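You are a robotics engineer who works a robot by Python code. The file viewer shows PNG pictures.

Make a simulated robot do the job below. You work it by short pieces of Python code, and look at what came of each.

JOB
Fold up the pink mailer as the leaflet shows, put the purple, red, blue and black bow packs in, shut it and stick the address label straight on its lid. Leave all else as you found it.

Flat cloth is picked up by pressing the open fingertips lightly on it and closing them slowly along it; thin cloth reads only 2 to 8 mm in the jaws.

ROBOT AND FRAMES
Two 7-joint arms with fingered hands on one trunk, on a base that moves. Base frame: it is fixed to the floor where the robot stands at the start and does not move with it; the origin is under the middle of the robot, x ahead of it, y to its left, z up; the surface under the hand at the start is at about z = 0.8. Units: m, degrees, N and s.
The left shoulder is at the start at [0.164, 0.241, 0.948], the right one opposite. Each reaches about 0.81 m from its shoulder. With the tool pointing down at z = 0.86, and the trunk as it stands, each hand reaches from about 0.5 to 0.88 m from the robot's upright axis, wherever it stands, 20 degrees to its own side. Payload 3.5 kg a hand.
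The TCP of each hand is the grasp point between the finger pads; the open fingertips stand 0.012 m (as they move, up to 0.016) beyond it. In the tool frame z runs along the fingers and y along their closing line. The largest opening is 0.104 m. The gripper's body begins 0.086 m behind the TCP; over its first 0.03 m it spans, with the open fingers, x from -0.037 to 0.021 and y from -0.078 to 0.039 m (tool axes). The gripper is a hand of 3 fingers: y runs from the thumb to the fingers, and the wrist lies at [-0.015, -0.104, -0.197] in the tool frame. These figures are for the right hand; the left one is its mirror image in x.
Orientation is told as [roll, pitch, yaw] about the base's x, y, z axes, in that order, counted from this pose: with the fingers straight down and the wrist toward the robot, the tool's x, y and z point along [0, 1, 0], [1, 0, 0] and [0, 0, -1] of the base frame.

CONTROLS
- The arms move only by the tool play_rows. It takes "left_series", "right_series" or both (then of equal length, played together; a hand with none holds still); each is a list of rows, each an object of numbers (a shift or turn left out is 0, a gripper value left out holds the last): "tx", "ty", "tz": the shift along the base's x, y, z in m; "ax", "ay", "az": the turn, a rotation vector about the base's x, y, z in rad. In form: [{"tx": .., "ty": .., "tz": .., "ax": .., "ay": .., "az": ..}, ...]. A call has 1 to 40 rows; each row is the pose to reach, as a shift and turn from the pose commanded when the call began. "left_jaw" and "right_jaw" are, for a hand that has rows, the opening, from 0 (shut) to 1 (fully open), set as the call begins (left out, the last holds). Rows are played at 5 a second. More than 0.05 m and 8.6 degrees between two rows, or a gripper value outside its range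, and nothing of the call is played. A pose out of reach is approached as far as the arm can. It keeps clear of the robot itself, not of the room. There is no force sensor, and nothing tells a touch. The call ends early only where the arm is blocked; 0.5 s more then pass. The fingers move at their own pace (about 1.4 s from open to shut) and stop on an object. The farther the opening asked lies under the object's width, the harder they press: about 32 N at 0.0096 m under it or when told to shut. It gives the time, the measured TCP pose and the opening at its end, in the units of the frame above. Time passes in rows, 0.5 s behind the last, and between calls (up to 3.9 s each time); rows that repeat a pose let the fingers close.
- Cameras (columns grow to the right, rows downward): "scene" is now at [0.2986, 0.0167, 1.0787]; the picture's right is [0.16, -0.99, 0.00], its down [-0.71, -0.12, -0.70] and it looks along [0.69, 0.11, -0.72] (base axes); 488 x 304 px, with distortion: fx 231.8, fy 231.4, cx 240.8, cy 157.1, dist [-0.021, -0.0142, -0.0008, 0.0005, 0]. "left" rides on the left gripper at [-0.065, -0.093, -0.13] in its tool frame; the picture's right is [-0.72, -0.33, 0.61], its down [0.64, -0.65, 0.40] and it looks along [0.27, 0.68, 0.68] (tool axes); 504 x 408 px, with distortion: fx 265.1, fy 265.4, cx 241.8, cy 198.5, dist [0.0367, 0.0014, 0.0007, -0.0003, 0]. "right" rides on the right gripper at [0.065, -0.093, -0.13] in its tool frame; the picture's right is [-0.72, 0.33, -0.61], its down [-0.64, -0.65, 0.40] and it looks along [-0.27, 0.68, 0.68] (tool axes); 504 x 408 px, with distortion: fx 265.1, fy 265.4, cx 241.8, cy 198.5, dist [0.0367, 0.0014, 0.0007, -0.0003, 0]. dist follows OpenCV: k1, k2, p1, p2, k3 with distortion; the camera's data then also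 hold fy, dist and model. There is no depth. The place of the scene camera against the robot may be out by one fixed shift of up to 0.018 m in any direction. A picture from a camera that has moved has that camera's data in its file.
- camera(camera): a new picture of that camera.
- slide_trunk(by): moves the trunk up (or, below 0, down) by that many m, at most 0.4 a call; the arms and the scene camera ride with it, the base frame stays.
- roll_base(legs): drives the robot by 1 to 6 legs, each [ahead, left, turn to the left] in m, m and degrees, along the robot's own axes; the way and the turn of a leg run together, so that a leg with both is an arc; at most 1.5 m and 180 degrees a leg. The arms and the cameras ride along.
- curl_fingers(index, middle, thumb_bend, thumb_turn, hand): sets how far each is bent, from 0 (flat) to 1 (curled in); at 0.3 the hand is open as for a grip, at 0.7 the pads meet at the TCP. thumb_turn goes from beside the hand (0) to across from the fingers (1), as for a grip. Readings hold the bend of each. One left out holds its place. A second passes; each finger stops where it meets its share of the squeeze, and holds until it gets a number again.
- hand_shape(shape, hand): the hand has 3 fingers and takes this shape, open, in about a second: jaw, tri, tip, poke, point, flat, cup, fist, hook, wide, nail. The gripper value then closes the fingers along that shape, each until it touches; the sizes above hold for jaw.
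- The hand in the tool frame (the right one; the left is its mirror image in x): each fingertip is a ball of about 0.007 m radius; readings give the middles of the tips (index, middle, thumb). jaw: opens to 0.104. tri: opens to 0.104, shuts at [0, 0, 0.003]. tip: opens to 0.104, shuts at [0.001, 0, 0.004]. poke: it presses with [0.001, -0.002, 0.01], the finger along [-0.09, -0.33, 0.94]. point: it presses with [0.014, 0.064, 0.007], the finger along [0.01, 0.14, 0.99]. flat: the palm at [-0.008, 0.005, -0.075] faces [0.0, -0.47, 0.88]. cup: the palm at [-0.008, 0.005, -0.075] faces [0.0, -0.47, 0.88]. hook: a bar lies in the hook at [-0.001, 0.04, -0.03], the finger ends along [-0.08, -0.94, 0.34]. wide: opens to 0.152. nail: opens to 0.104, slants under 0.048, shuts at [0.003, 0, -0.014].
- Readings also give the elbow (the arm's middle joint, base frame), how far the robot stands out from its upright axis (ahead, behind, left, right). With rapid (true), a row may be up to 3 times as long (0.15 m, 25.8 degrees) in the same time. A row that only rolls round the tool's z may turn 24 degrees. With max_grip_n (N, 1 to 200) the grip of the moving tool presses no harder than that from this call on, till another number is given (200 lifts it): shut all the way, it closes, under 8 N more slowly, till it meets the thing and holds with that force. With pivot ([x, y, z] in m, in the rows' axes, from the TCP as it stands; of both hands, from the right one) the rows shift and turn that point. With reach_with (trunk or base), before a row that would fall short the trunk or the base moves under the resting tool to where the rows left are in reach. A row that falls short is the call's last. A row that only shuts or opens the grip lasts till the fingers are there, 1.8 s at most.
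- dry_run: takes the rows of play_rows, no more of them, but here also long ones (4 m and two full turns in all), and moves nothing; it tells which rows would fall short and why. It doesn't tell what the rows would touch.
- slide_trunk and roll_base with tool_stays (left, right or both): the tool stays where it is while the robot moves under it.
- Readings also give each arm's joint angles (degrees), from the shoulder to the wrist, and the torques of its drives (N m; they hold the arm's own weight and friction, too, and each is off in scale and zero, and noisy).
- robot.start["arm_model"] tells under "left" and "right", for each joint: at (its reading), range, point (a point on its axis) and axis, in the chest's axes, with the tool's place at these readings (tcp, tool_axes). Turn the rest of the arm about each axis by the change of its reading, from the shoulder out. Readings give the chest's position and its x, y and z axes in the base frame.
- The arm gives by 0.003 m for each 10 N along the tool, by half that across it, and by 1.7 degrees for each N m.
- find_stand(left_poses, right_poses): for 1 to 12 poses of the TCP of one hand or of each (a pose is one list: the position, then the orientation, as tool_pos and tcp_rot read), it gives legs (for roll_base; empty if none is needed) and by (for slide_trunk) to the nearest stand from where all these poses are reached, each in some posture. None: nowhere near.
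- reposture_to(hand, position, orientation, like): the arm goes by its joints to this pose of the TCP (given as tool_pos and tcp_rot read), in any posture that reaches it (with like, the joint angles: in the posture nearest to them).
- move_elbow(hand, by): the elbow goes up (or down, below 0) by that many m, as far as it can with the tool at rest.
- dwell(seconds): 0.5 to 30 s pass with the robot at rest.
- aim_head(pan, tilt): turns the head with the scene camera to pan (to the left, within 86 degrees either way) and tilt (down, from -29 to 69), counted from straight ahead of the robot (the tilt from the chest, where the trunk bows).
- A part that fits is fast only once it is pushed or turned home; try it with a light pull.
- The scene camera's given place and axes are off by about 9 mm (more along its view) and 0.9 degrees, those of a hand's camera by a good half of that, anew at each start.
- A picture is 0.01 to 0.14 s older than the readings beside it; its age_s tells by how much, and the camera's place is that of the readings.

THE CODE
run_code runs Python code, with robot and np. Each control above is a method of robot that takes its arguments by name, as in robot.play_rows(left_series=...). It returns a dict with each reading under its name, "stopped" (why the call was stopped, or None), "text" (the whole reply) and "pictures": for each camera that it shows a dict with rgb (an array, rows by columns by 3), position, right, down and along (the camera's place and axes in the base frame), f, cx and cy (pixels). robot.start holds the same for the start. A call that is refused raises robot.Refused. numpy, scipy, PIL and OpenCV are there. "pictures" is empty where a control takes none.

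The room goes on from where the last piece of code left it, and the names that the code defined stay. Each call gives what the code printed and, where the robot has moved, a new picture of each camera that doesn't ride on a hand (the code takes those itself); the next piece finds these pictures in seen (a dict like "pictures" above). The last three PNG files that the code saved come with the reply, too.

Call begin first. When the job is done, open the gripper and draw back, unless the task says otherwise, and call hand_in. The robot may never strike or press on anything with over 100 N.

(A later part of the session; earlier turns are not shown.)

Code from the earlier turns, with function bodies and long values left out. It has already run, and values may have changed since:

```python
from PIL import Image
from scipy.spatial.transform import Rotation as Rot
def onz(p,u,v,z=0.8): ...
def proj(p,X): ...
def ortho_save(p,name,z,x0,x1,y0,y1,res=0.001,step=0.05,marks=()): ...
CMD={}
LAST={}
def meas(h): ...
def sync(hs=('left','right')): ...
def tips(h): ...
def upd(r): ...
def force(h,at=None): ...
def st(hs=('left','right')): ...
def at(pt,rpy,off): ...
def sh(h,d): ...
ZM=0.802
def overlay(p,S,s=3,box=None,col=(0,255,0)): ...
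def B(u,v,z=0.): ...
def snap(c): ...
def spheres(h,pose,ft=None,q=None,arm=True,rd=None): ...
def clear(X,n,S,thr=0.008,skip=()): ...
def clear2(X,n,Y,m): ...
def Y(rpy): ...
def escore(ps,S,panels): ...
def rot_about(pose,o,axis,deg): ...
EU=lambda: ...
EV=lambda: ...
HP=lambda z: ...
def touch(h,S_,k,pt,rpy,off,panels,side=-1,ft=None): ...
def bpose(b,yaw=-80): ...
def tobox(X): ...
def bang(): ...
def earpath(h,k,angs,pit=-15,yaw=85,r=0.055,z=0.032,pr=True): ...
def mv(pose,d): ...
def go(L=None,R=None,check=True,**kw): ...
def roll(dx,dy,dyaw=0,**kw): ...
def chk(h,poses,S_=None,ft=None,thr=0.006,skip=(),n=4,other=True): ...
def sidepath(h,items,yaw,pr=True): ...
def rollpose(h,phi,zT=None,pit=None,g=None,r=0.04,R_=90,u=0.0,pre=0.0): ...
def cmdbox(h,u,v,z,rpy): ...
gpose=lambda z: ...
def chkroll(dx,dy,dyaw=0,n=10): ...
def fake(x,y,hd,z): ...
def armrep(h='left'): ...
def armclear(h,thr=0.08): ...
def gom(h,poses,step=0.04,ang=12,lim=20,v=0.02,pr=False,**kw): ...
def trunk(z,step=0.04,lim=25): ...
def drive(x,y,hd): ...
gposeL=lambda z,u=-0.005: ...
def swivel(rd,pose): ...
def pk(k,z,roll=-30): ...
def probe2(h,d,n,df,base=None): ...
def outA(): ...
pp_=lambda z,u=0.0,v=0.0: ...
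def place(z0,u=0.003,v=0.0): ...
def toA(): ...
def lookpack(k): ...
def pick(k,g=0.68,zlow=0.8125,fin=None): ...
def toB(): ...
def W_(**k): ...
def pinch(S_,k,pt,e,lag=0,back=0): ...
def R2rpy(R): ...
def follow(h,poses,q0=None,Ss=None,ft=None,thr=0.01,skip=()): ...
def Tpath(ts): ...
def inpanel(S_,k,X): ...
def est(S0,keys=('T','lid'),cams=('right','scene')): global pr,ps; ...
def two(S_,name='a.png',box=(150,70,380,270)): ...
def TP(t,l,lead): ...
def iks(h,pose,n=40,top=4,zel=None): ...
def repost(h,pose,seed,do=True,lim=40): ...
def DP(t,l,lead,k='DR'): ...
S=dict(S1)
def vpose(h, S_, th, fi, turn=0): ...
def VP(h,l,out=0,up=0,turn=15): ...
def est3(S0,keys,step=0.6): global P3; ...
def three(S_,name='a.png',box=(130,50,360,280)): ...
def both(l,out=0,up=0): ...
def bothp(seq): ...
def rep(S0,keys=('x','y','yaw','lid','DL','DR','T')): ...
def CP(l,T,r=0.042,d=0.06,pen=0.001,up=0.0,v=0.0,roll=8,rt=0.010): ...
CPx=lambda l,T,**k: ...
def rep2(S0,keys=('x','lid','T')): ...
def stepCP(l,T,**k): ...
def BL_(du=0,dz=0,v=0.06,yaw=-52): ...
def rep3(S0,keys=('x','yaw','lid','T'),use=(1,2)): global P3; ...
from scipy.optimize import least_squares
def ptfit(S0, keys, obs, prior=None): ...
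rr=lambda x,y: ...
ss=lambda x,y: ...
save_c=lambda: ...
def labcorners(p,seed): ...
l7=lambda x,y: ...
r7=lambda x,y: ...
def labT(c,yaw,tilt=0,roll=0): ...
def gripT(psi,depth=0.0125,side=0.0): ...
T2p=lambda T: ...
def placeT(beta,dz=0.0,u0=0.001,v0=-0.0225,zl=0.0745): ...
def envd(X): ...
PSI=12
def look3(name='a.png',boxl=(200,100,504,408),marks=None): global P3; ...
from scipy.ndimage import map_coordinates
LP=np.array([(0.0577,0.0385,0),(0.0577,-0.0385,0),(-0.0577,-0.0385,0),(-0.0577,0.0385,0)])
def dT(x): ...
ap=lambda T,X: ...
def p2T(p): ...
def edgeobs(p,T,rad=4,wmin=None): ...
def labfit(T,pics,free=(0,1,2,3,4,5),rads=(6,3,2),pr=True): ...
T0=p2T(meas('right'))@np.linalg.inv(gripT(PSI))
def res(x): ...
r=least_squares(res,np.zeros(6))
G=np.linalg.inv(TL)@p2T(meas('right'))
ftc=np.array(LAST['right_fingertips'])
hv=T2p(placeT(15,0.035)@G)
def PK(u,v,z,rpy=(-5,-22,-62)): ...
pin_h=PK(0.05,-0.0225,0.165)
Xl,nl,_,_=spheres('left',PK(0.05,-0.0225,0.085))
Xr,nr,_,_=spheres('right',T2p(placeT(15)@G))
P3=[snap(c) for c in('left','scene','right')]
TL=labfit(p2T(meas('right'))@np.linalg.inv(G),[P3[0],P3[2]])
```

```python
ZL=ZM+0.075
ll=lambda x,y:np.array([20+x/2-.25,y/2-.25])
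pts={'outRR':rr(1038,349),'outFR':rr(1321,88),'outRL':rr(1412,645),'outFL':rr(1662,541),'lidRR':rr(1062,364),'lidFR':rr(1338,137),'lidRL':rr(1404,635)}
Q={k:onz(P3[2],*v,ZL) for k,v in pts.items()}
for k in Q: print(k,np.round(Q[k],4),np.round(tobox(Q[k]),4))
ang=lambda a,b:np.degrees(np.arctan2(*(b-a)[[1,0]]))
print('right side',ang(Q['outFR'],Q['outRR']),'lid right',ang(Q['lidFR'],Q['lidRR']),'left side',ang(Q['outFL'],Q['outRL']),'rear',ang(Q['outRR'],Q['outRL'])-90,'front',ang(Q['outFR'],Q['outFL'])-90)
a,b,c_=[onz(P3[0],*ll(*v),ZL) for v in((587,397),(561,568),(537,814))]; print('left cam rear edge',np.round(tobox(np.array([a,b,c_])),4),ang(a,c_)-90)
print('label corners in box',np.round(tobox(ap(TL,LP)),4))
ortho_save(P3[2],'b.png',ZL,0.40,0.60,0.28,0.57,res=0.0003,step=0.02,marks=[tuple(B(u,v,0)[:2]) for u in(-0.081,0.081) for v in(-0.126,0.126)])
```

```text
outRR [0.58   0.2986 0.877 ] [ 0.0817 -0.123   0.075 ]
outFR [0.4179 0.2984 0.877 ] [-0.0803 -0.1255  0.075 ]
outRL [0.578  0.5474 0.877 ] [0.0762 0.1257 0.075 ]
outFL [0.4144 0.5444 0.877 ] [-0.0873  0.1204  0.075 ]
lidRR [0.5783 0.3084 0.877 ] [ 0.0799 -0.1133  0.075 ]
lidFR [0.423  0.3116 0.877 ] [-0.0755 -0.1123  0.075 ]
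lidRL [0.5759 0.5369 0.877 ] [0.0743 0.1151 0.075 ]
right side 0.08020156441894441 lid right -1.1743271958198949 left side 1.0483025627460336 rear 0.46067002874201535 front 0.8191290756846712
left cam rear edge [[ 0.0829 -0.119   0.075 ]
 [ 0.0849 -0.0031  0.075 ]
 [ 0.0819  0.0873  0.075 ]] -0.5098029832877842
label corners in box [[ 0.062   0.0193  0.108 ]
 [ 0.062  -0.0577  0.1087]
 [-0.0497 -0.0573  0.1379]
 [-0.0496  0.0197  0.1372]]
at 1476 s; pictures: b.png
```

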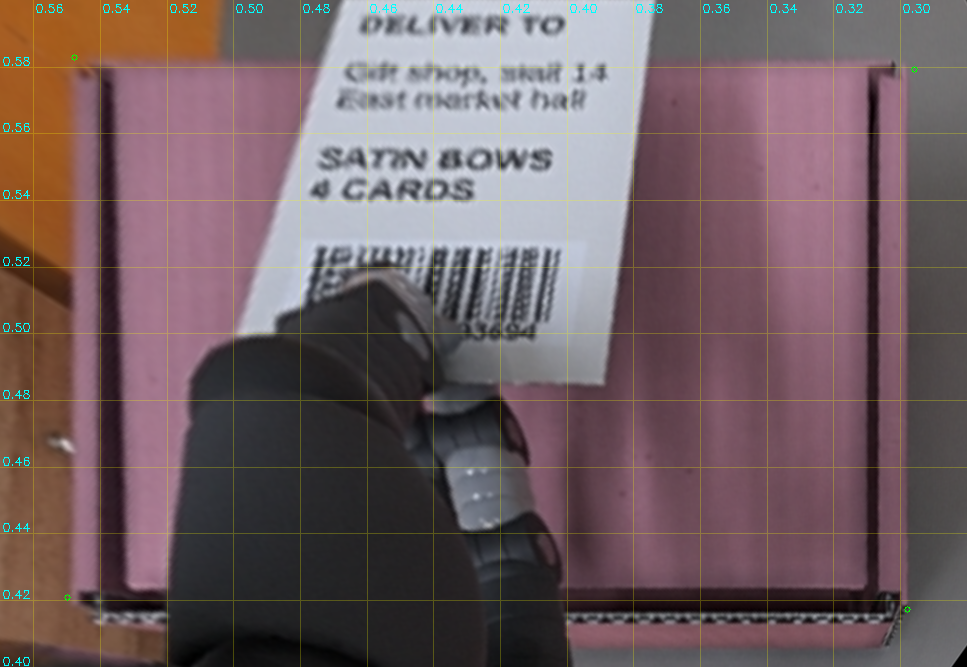

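```python
S.update(x=0.499,y=0.4235,yaw=-0.15,lid=92)
G=np.linalg.inv(TL)@p2T(meas('right'))
def toLab(Tt,n=2):
    tgt=T2p(Tt@G); go(R=tgt,v=0.005,w=2,quiet=True)
    for i in range(n):
        m=meas('right'); e=tgt[0]-m[0]
        if np.linalg.norm(e)<0.0008: break
        go(R=(CMD['right'][0]+e*0.8,tgt[1]@m[1].T@CMD['right'][1]),v=0.003,quiet=True,check=False)
    st(['right'])
def labmeas():
    global P3,TL
    P3=[snap(c) for c in('left','scene','right')]
    TL=labfit(p2T(meas('right'))@np.linalg.inv(G),[P3[0],P3[2]]); print('corners in box',np.round(tobox(ap(TL,LP))*1000,1).tolist())
    Image.fromarray(np.hstack([overlay(P3[0],None,2)[:,40:],overlay(P3[2],None,2)[:,:-40]])).save('a.png')
toLab(placeT(15.5,0.004,u0=0.0005))
go(L=PK(0.05,-0.015,0.115),v=0.012)
labmeas()
```

```text
right [0.4511, 0.4025, 0.9094] [-16.9, 69.8, 174.9] err [-0.4  1.5 -0.4] F [-0.3  0.2 -0.4] gap 0.0001 q [  84   15  -84  108   43  -84 -101] leaf 0.43
left [0.5519, 0.4106, 0.9211] [-4.7, -22.0, -62.4] err [0.8 0.  1. ] F [-1.1  1.5  1.6] gap 0.0 q [ 101   28 -105   72  -40   26  131] 
edges [[20, 16, 5, 20], [20, 17, 0, 19]] rms 0.19 centre [0.4998 0.4008 0.8963] rpy [ 2.18 15.42 -0.63]
corners in box [[57.1, 15.3, 80.3], [55.7, -61.7, 77.5], [-55.5, -60.7, 108.2], [-54.1, 16.2, 111.0]]
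at 1480 s; pictures: scene, a.png
```

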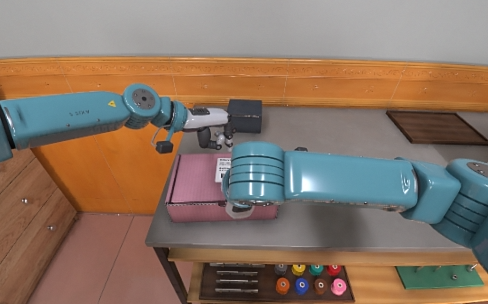

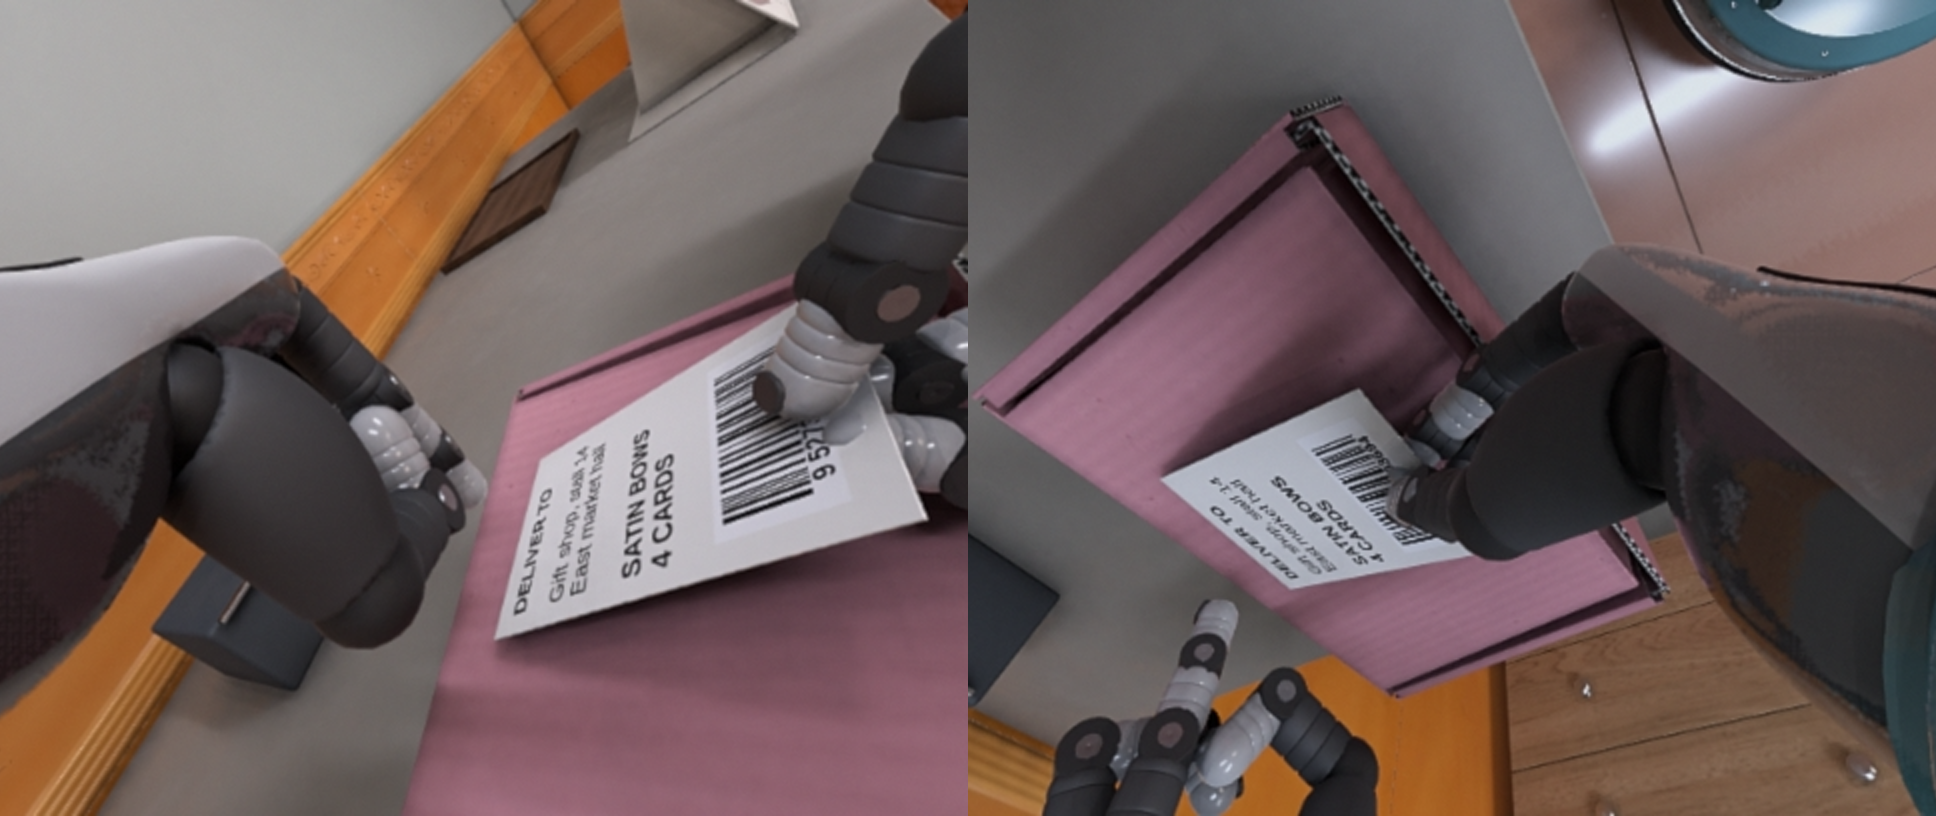

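```python
G=np.linalg.inv(TL)@p2T(meas('right'))
toLab(placeT(15.5,0.0008,u0=0.0005))
labmeas()
def orth2(name='b.png'):
    ortho_save(P3[0],'o1.png',ZL,0.40,0.60,0.28,0.57,res=0.0003,step=0.02); ortho_save(P3[2],'o2.png',ZL,0.40,0.60,0.28,0.57,res=0.0003,step=0.02)
    a,b=[np.array(Image.open(f)) for f in('o1.png','o2.png')]
    import os; os.remove('o1.png'); os.remove('o2.png')
    Image.fromarray(np.hstack([a,b])).save(name)
orth2()
```

```text
right [0.4517, 0.403, 0.9048] [-10.1, 69.7, -177.5] err [-0.6  1.2 -0.2] F [-0.5 -0.2 -0.1] gap 0.0001 q [  84   15  -84  107   44  -84 -103] leaf 0.43
edges [[20, 16, 6, 20], [20, 17, 0, 18]] rms 0.22 centre [0.5002 0.4025 0.8925] rpy [ 0.07 15.28  0.03]
corners in box [[56.8, 17.7, 75.3], [57.1, -59.3, 75.2], [-54.3, -59.7, 105.7], [-54.5, 17.3, 105.8]]
at 1482 s; pictures: scene, a.png, b.png
```

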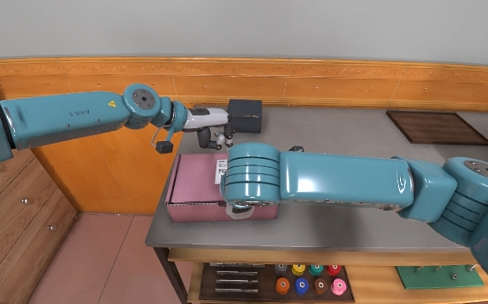

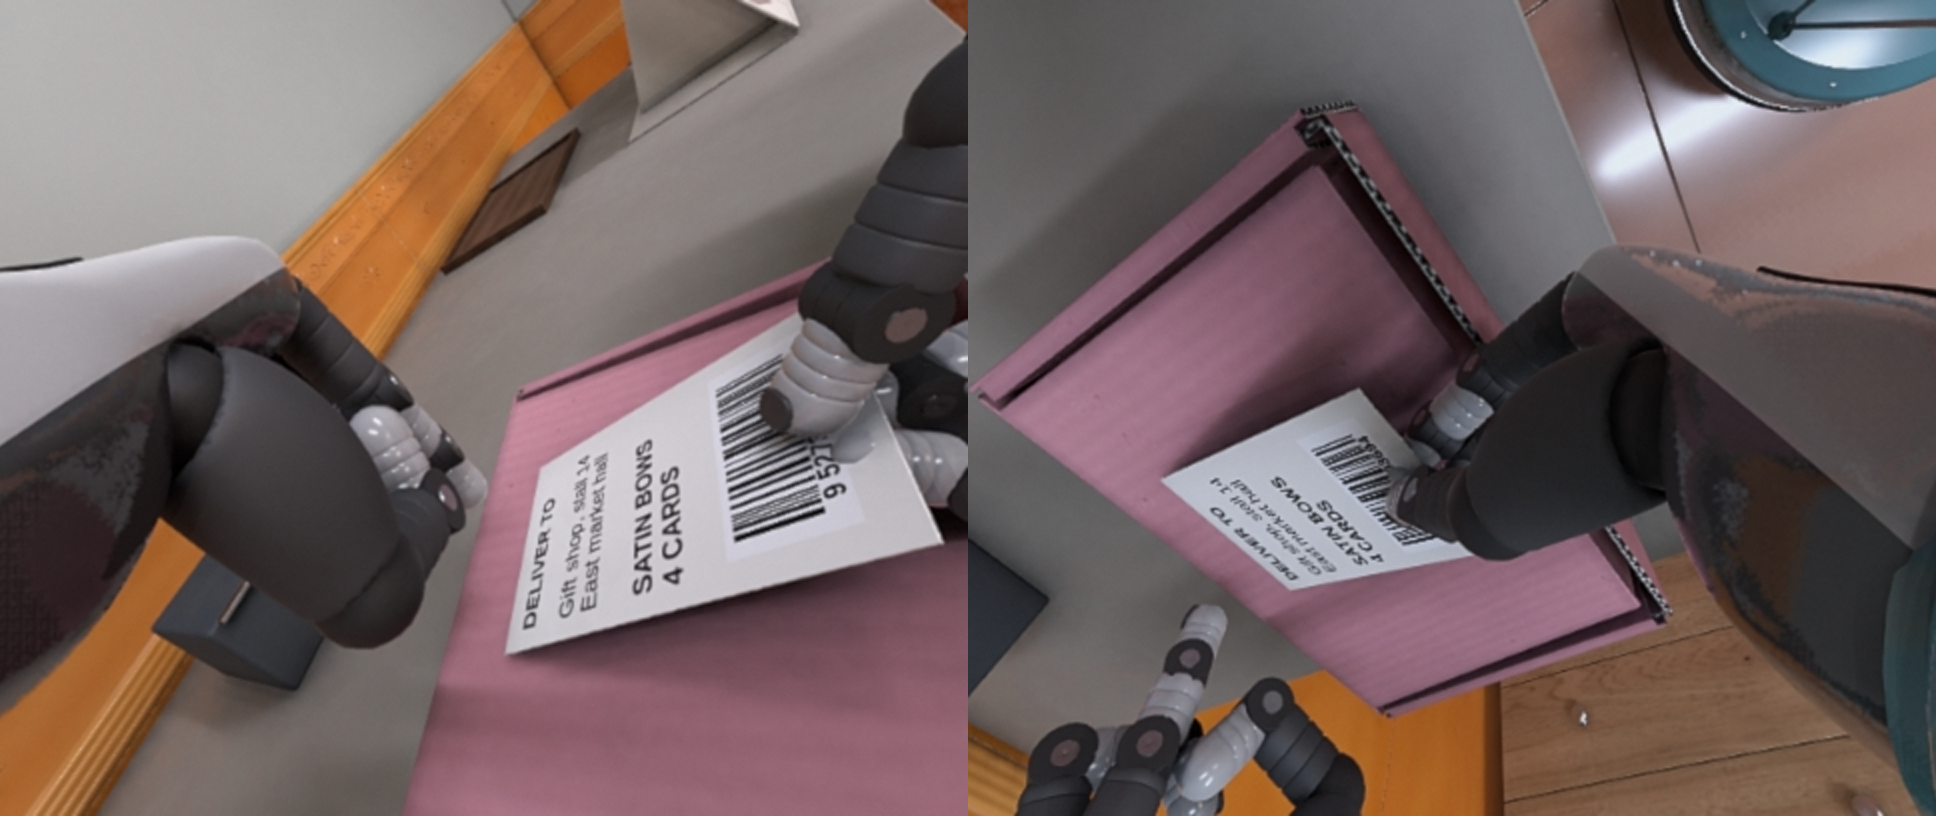

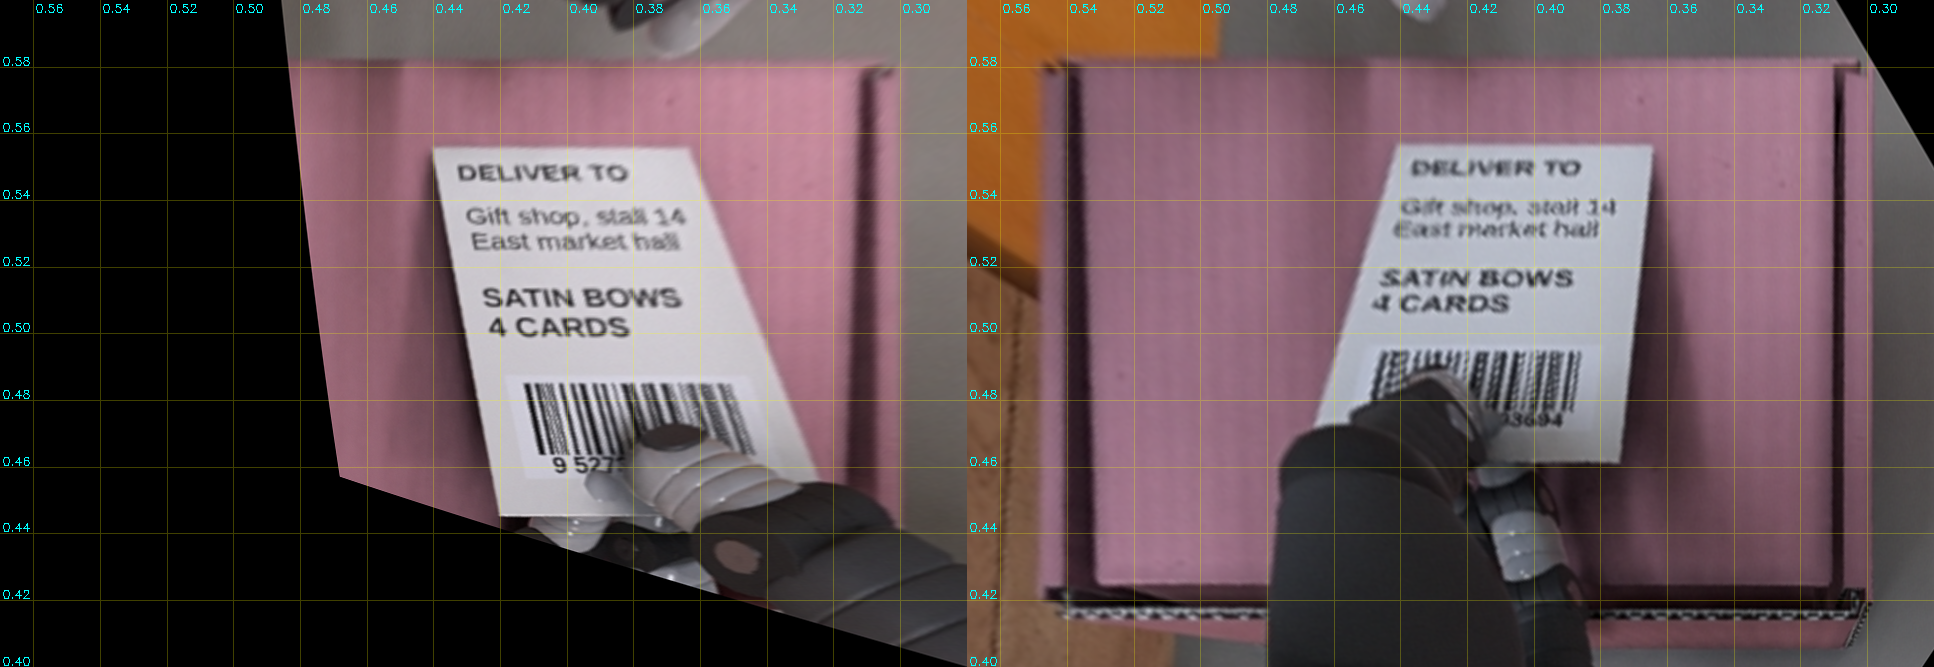

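```python
go(R=sh('right',[0.003,-0.001,0.0003]),v=0.002,check=False,quiet=True)
go(R=sh('right',[0,0,-0.0013]),v=0.002,check=False)
go(L=PK(0.0545,-0.0225,0.094),v=0.005)
print(np.round(tobox(tips('left')[0]),4))
labmeas()
f0=force('left')
for i in range(12):
    go(L=sh('left',[0,0,-0.0012]),quiet=True,check=False)
    f=force('left')-f0; print(i,np.round(f,1),np.round(tobox(tips('left')[0]),4))
    if f[2]>2.2: break
labmeas(); st()
```

```text
right [0.4562, 0.4019, 0.9068] [-10.3, 70.1, -177.5] err [0.9 1.1 2.8] F [-2.9 -0.9  2.7] gap 0.0001 q [  84   15  -84  107   43  -84 -103] leaf 0.43
left [0.5557, 0.4022, 0.8993] [-4.7, -22.0, -62.4] err [ 0.1 -0.8  0.2] F [-0.6  0.9  0.9] gap 0.0 q [  98   26 -103   68  -39   26  129] 
[ 0.0547 -0.0233  0.0942]
edges [[8, 17, 6, 17], [13, 18, 0, 18]] rms 0.73 centre [0.5039 0.402  0.8923] rpy [ 0.94 15.5   1.5 ]
corners in box [[59.6, 18.6, 75.5], [61.5, -58.4, 74.3], [-49.7, -61.6, 105.1], [-51.6, 15.4, 106.3]]
0 [-0.2  0.5  0.3] [ 0.0548 -0.0231  0.0938]
1 [-0.2  0.3  0.2] [ 0.0547 -0.0232  0.0912]
2 [ 0.6 -0.6 -0.6] [ 0.0557 -0.0234  0.0915]
3 [0.  0.2 0.1] [ 0.055  -0.0234  0.09  ]
4 [ 0.6 -0.7 -0.4] [ 0.055  -0.0235  0.09  ]
5 [ 0.1  0.3 -0.1] [ 0.0551 -0.0241  0.0888]
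6 [-0.1  0.2  0.2] [ 0.0539 -0.0231  0.0872]
7 [ 0.2 -0.3  0.1] [ 0.0554 -0.0229  0.0854]
8 [-0.1  0.1  0.3] [ 0.0544 -0.0225  0.0838]
9 [0.1 0.3 0.4] [ 0.0539 -0.0227  0.0829]
10 [-0.1  0.1  0.4] [ 0.0546 -0.0222  0.0815]
11 [ 0.2 -0.3  1.2] [ 0.0542 -0.0224  0.0802]
edges [[5, 18, 7, 11], [1, 19, 0, 15]] rms 0.39 centre [0.5036 0.4011 0.893 ] rpy [-0.64 15.99  1.7 ]
corners in box [[58.8, 17.9, 74.7], [61.5, -59.1, 75.6], [-49.4, -62.6, 107.3], [-52.1, 14.3, 106.5]]
left [0.5547, 0.4031, 0.8845] [-4.6, -22.1, -62.3] err [-0.9  0.1 -0.2] F [-0.4  0.6  2.1] gap 0.0 q [  96   26 -102   67  -39   26  127] 
right [0.456, 0.4018, 0.9064] [-10.1, 70.0, -177.5] err [0.7 1.  2.4] F [-0.5 -0.5  1.9] gap 0.0001 q [  84   15  -84  107   43  -84 -103] leaf 0.43
at 1491 s; pictures: scene, a.png
```

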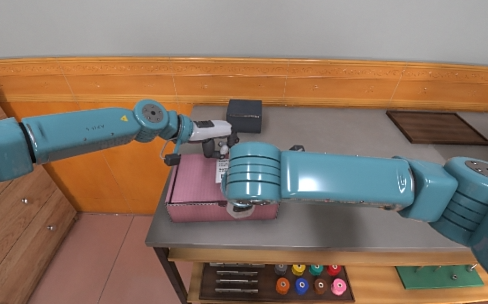

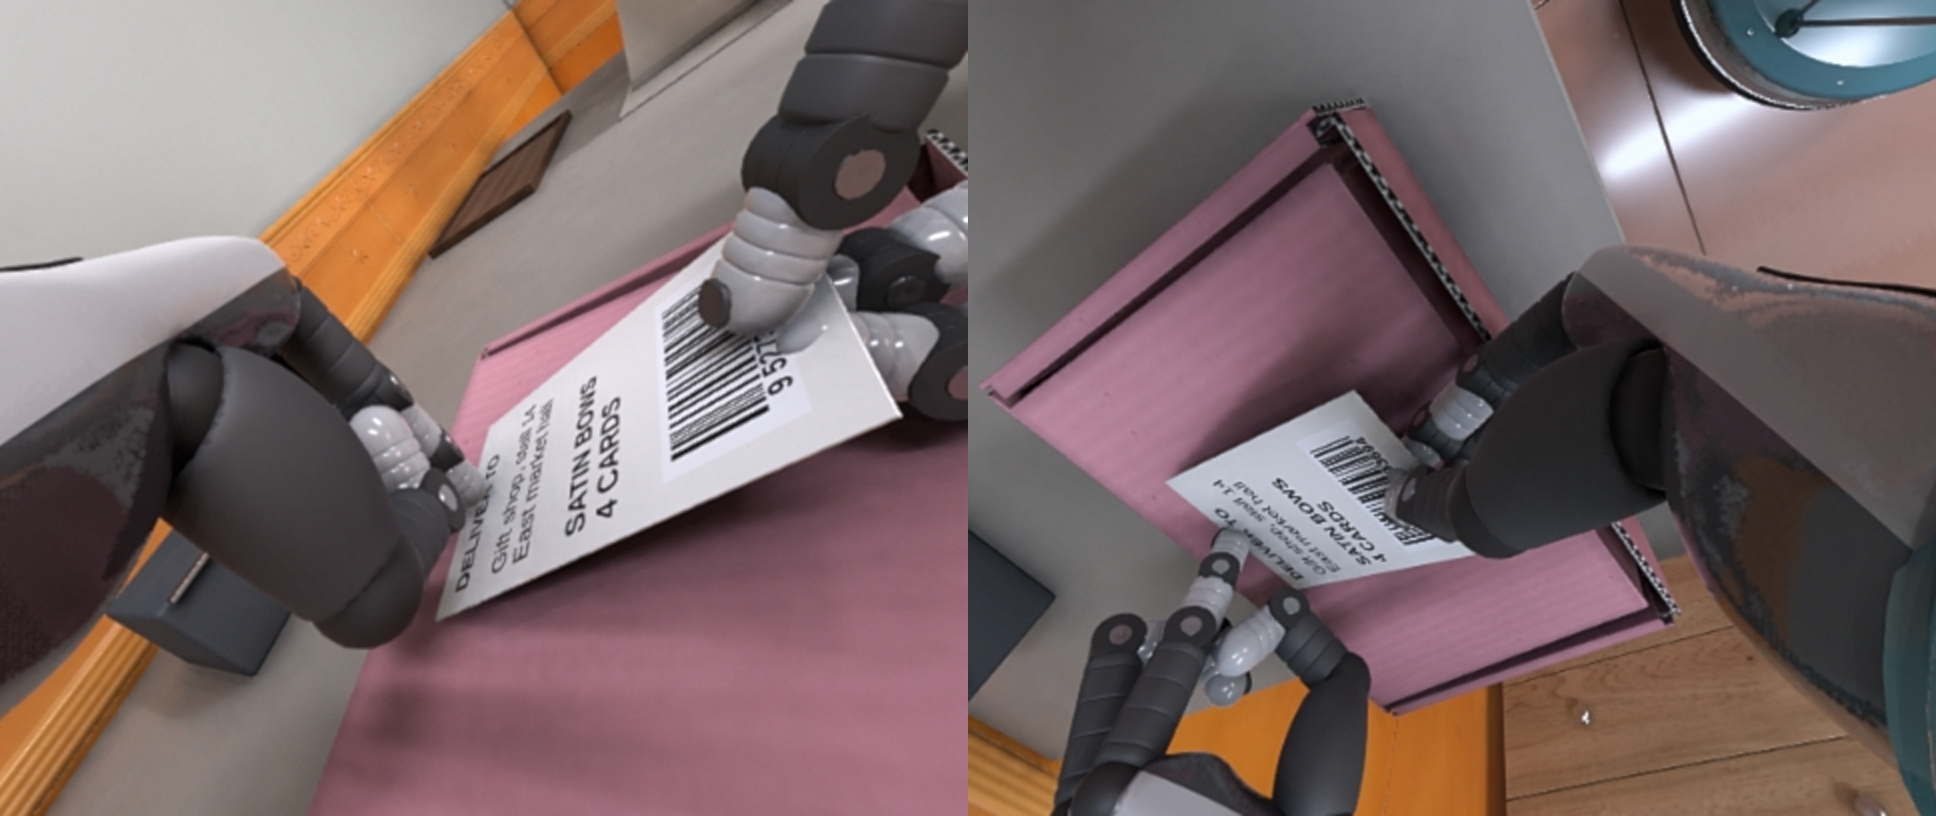

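```python
orth2()
print(LAST['right_fingertips'], np.round(tobox(tips('right')),4))
X,n,_,_=spheres('right',meas('right'),arm=False); print(clear(X,n,S,0.012))
Image.fromarray(overlay(P3[0],None,5,(330,60,504,260))).save('c.png')
```

```text
[[0.0059, 0.0049, 0.0046], [-0.0111, 0.006, 0.0025], [0.0001, -0.0053, 0.0031]] [[-0.0392 -0.0266  0.0979]
 [-0.045  -0.0105  0.0986]
 [-0.0383 -0.0212  0.1083]]
{'idxtip/F': 10, 'idx/F': 9, 'idxtip/lid': 10, 'idx/lid': 10, 'idxtip/T': 10, 'idx/T': 10}
at 1491 s; pictures: b.png, c.png
```

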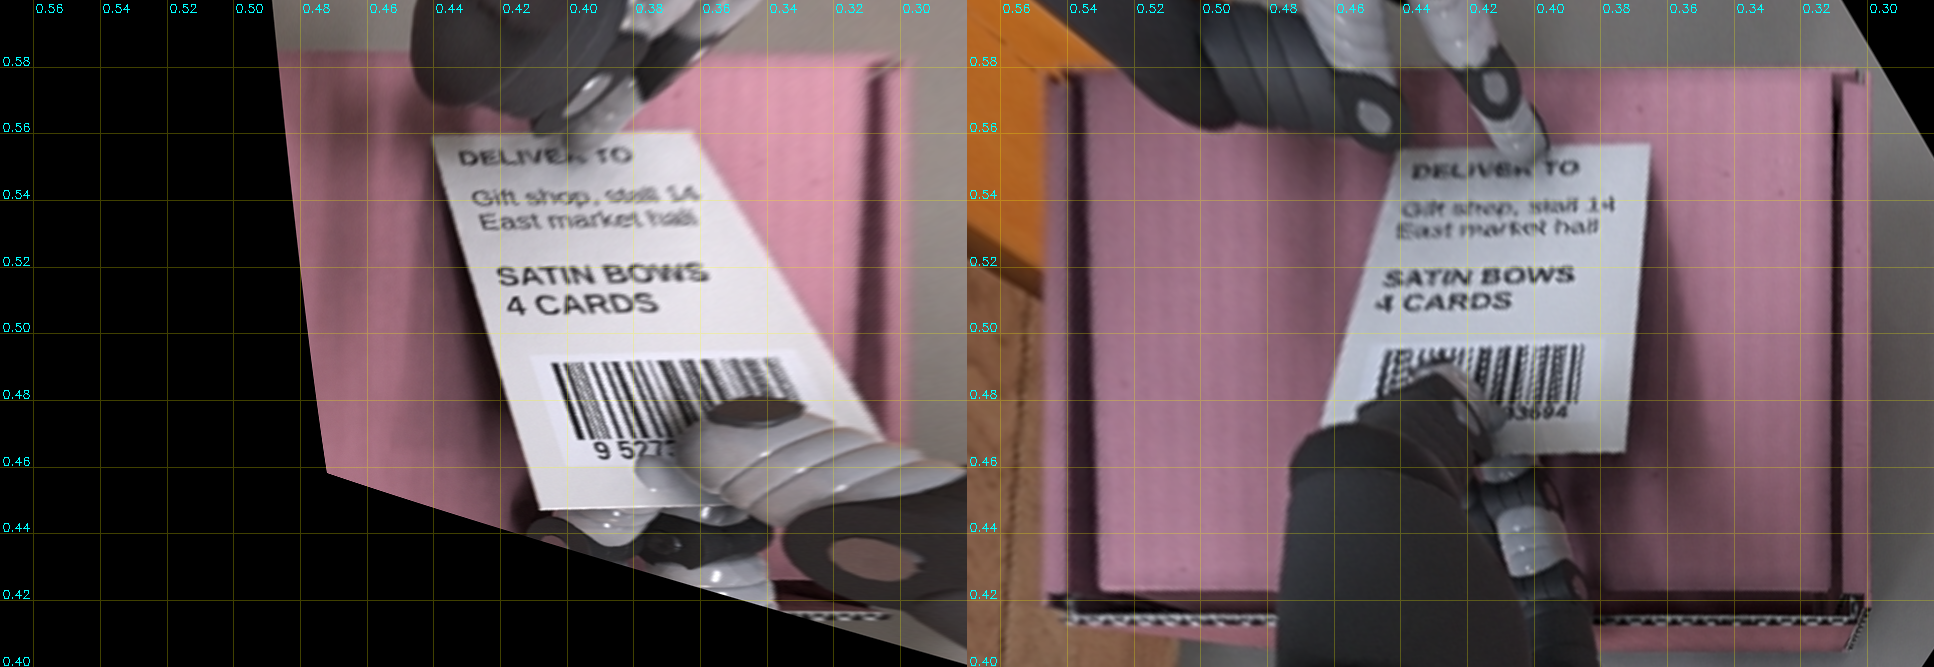

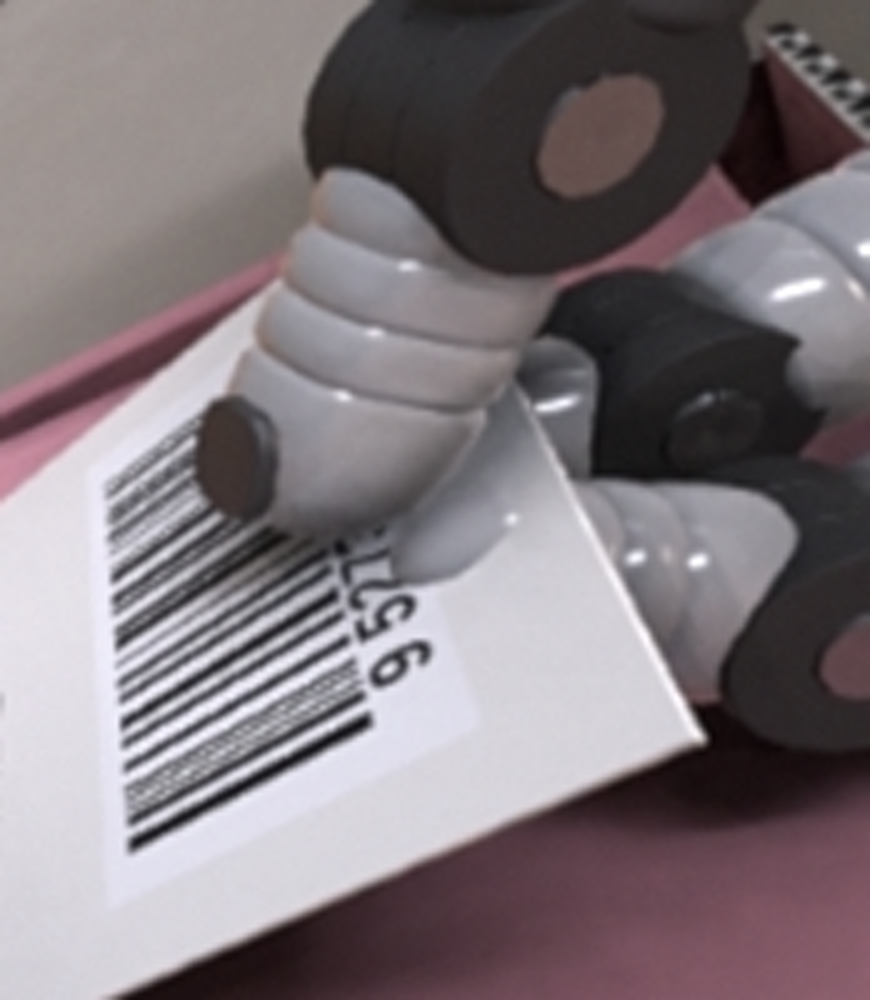

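```python
def edge_angle(p,x0,x1,y0,y1,bright=True,z=None):
    # angle of an edge that runs along y, found on the lid plane between x0..x1
    z=ZL if z is None else z
    g=p['rgb'].astype('f4'); ch=g[...,1] if bright else g[...,0]-g[...,1]; out=[]
    for y in np.arange(y0,y1,0.002):
        xs=np.arange(x0,x1,0.0001); U=proj(p,np.c_[xs,np.full(len(xs),y),np.full(len(xs),z)]); v=map_coordinates(ch,U[:,::-1].T,order=1); gr=v[:-14]-v[14:]; k=gr.argmax()
        if gr[k]>10 and 5<k<len(gr)-6:
            w=np.maximum(gr[k-5:k+6]-0.6*gr[k],0); out.append((y,(xs[7:-7][k-5:k+6]*w).sum()/w.sum()))
    return np.array(out).reshape(-1,2)
def robline(E_):
    r=least_squares(lambda c:(c[0]+c[1]*(E_[:,0]-0.402)-E_[:,1])*1000,[np.median(E_[:,1]),0],loss='cauchy',f_scale=0.2); return round(-np.degrees(np.arctan(r.x[1])),2),round(r.x[0],4),len(E_)
def straight():
    for p,rng_ in((P3[0],(0.32,0.48)),(P3[2],(0.32,0.53))):
        print(p['cam'],'label',robline(np.vstack([edge_angle(p,0.5535,0.567,0.366,0.39),edge_angle(p,0.5535,0.567,0.418,0.438)])),'box',robline(edge_angle(p,0.572,0.592,*rng_,bright=False)))
straight()
pin=tips('left')[0]
go(R=rot_about(CMD['right'],pin,[0,0,1],-1.6),v=0.002,w=0.5,check=False)
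labmeas(); straight(); orth2()
```

```text
left label (np.float64(0.98), np.float64(0.5602), 22) box (np.float64(-0.39), np.float64(0.5843), 42)
right label (np.float64(1.5), np.float64(0.5562), 24) box (np.float64(0.23), np.float64(0.5797), 44)
right [0.4547, 0.4051, 0.9048] [-10.6, 69.7, -179.8] err [-0.6  1.6  0.8] F [-2.5 -1.1  3.3] gap 0.0001 q [  84   14  -84  106   43  -85 -102] leaf 0.44
edges [[5, 18, 6, 12], [7, 19, 0, 15]] rms 0.50 centre [0.5028 0.4033 0.8933] rpy [-0.36 16.01 -0.08]
corners in box [[59.2, 18.4, 75.2], [59.4, -58.6, 75.6], [-51.5, -58.7, 107.4], [-51.7, 18.3, 107.0]]
left label (np.float64(-0.73), np.float64(0.5596), 24) box (np.float64(-0.44), np.float64(0.5845), 42)
right label (np.float64(-0.16), np.float64(0.5569), 24) box (np.float64(0.11), np.float64(0.5813), 46)
at 1492 s; pictures: scene, a.png, b.png
```

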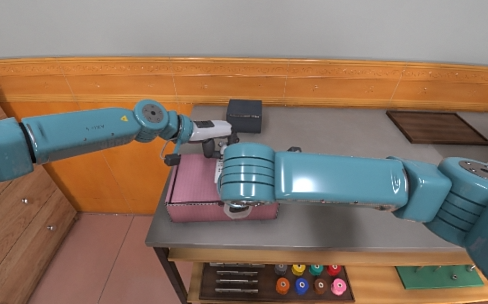

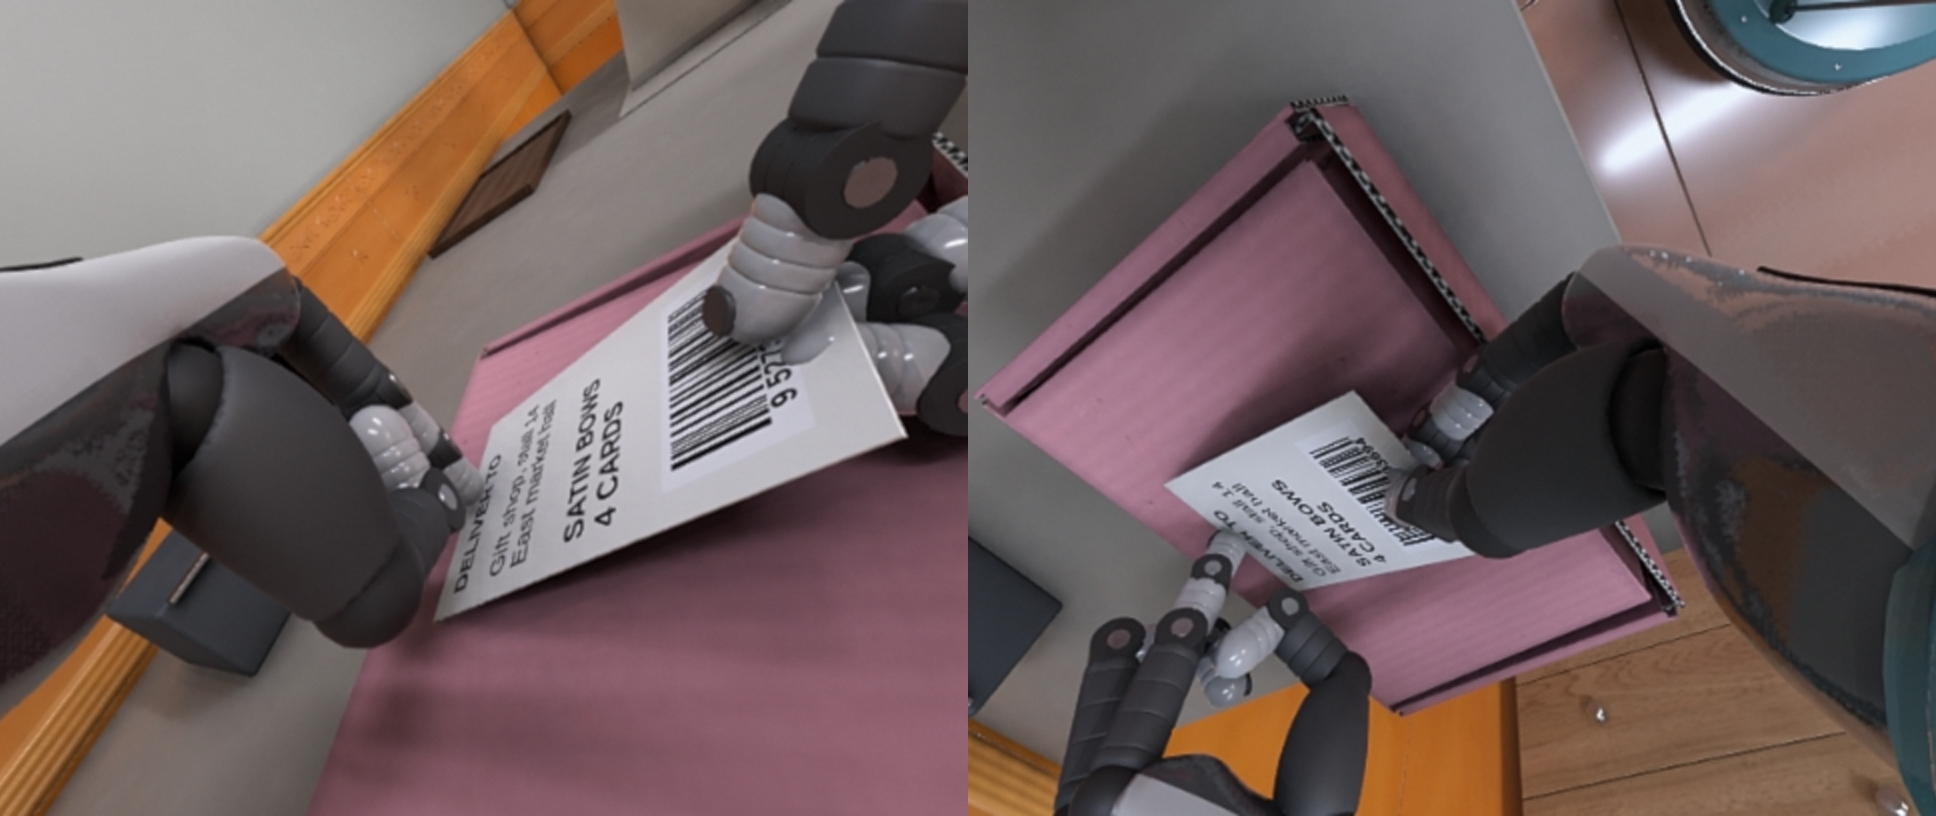

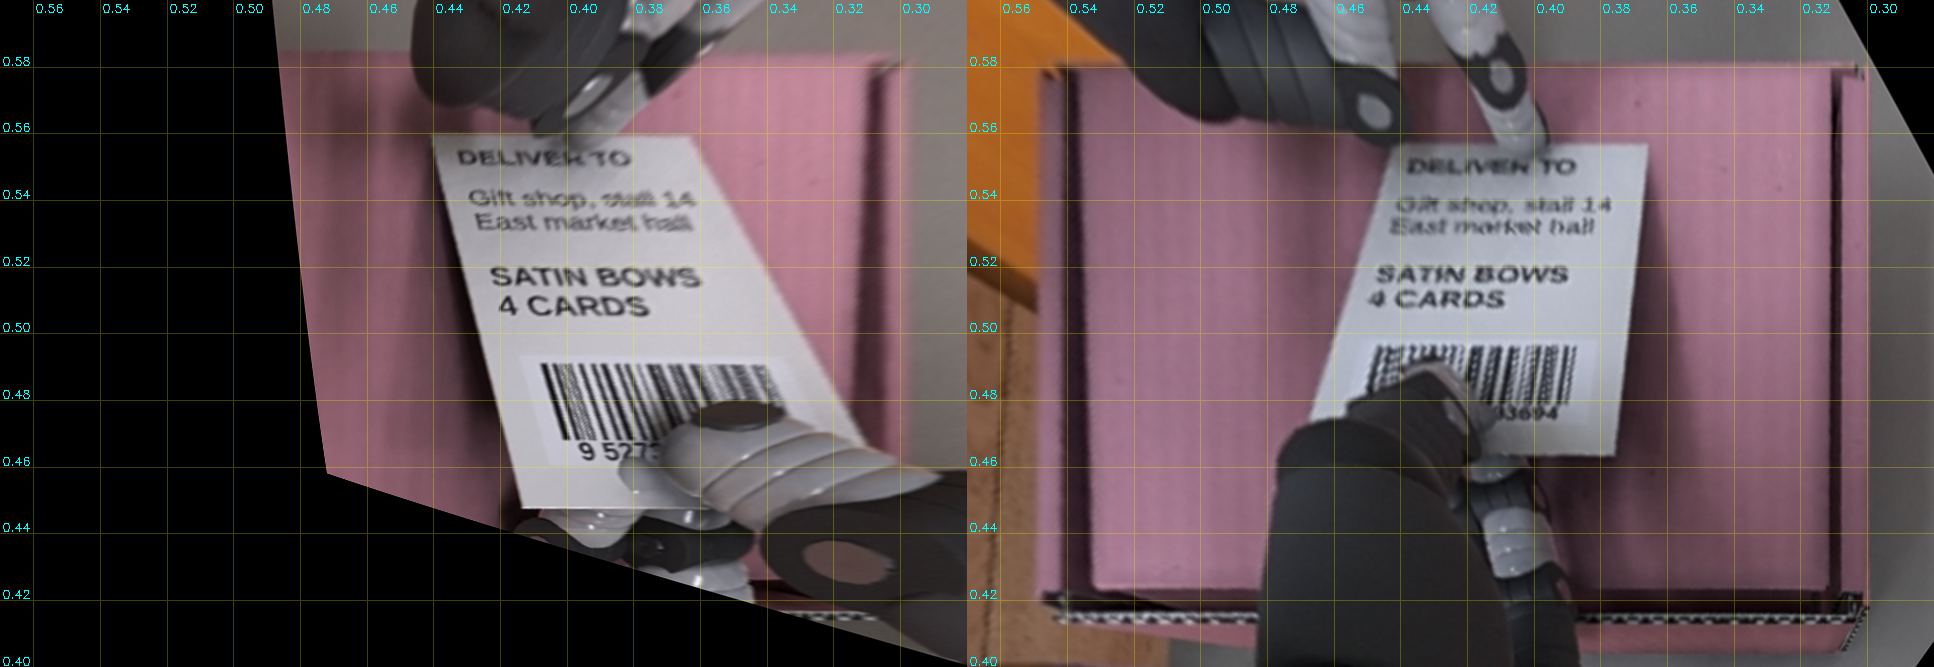

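```python
probe2('left',[0,0,-0.001],3,1.5)
print(LAST['right_bend'])
r=upd(robot.curl_fingers(thumb_bend=0.55,hand='right')); print(r['stopped'],np.round(tobox(tips('right')),4))
labmeas(); straight()
Image.open('a.png').save('b.png')
c=CMD['right']
wp=[mv(c,EU()*-du+[0,0,-dz]) for du,dz in((0.004,0.001),(0.008,0.002),(0.012,0.003),(0.016,0.004),(0.020,0.004),(0.026,0.004),(0.04,0.002))]
chk('right',wp,thr=0.008)
go(R=wp[:3],v=0.002,check=False)
P3=[snap(c_) for c_ in('left','scene','right')]; straight()
Image.fromarray(np.hstack([overlay(P3[0],None,2)[:,40:],overlay(P3[2],None,2)[:,:-40]])).save('a.png')
```

```text
left probe 3 steps df 2.3 tips [[0.5533, 0.399, 0.8825], [0.5446, 0.4166, 0.9226]]
[0.7, 0.71, 0.7, 1.0]
None [[-0.0419 -0.0233  0.096 ]
 [-0.0449 -0.0075  0.0974]
 [-0.0338 -0.0162  0.1257]]
edges [[5, 14, 14, 12], [7, 17, 7, 4]] rms 0.54 centre [0.5021 0.4022 0.8936] rpy [-0.64 16.73 -0.12]
corners in box [[58.3, 17.2, 74.6], [58.6, -59.8, 75.4], [-51.9, -59.8, 108.6], [-52.2, 17.2, 107.8]]
left label (np.float64(-0.39), np.float64(0.5582), 23) box (np.float64(-0.25), np.float64(0.5831), 39)
right label (np.float64(-0.05), np.float64(0.5582), 24) box (np.float64(-0.15), np.float64(0.5832), 48)
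right clear {'idxtip/F': 0, 'idx/F': 0, 'idxtip/lid': 5, 'idx/lid': 5, 'idxtip/T': 5, 'idx/T': 5, 'midtip/F': 8} arms (48, 'thtip', 'th')
right [0.4454, 0.4031, 0.9012] [-10.9, 70.0, 179.8] err [ 2.1 -0.5  0.2] F [-0.7 -0.2  1.4] gap 0.0166 q [  83   14  -85  108   42  -86 -100] leaf 0.43
left label (np.float64(0.93), np.float64(0.565), 6) box (np.float64(-0.37), np.float64(0.5841), 39)
right label (np.float64(-0.0), np.float64(0.5557), 1) box (np.float64(0.21), np.float64(0.581), 48)
at 1497 s; pictures: scene, b.png, a.png
```

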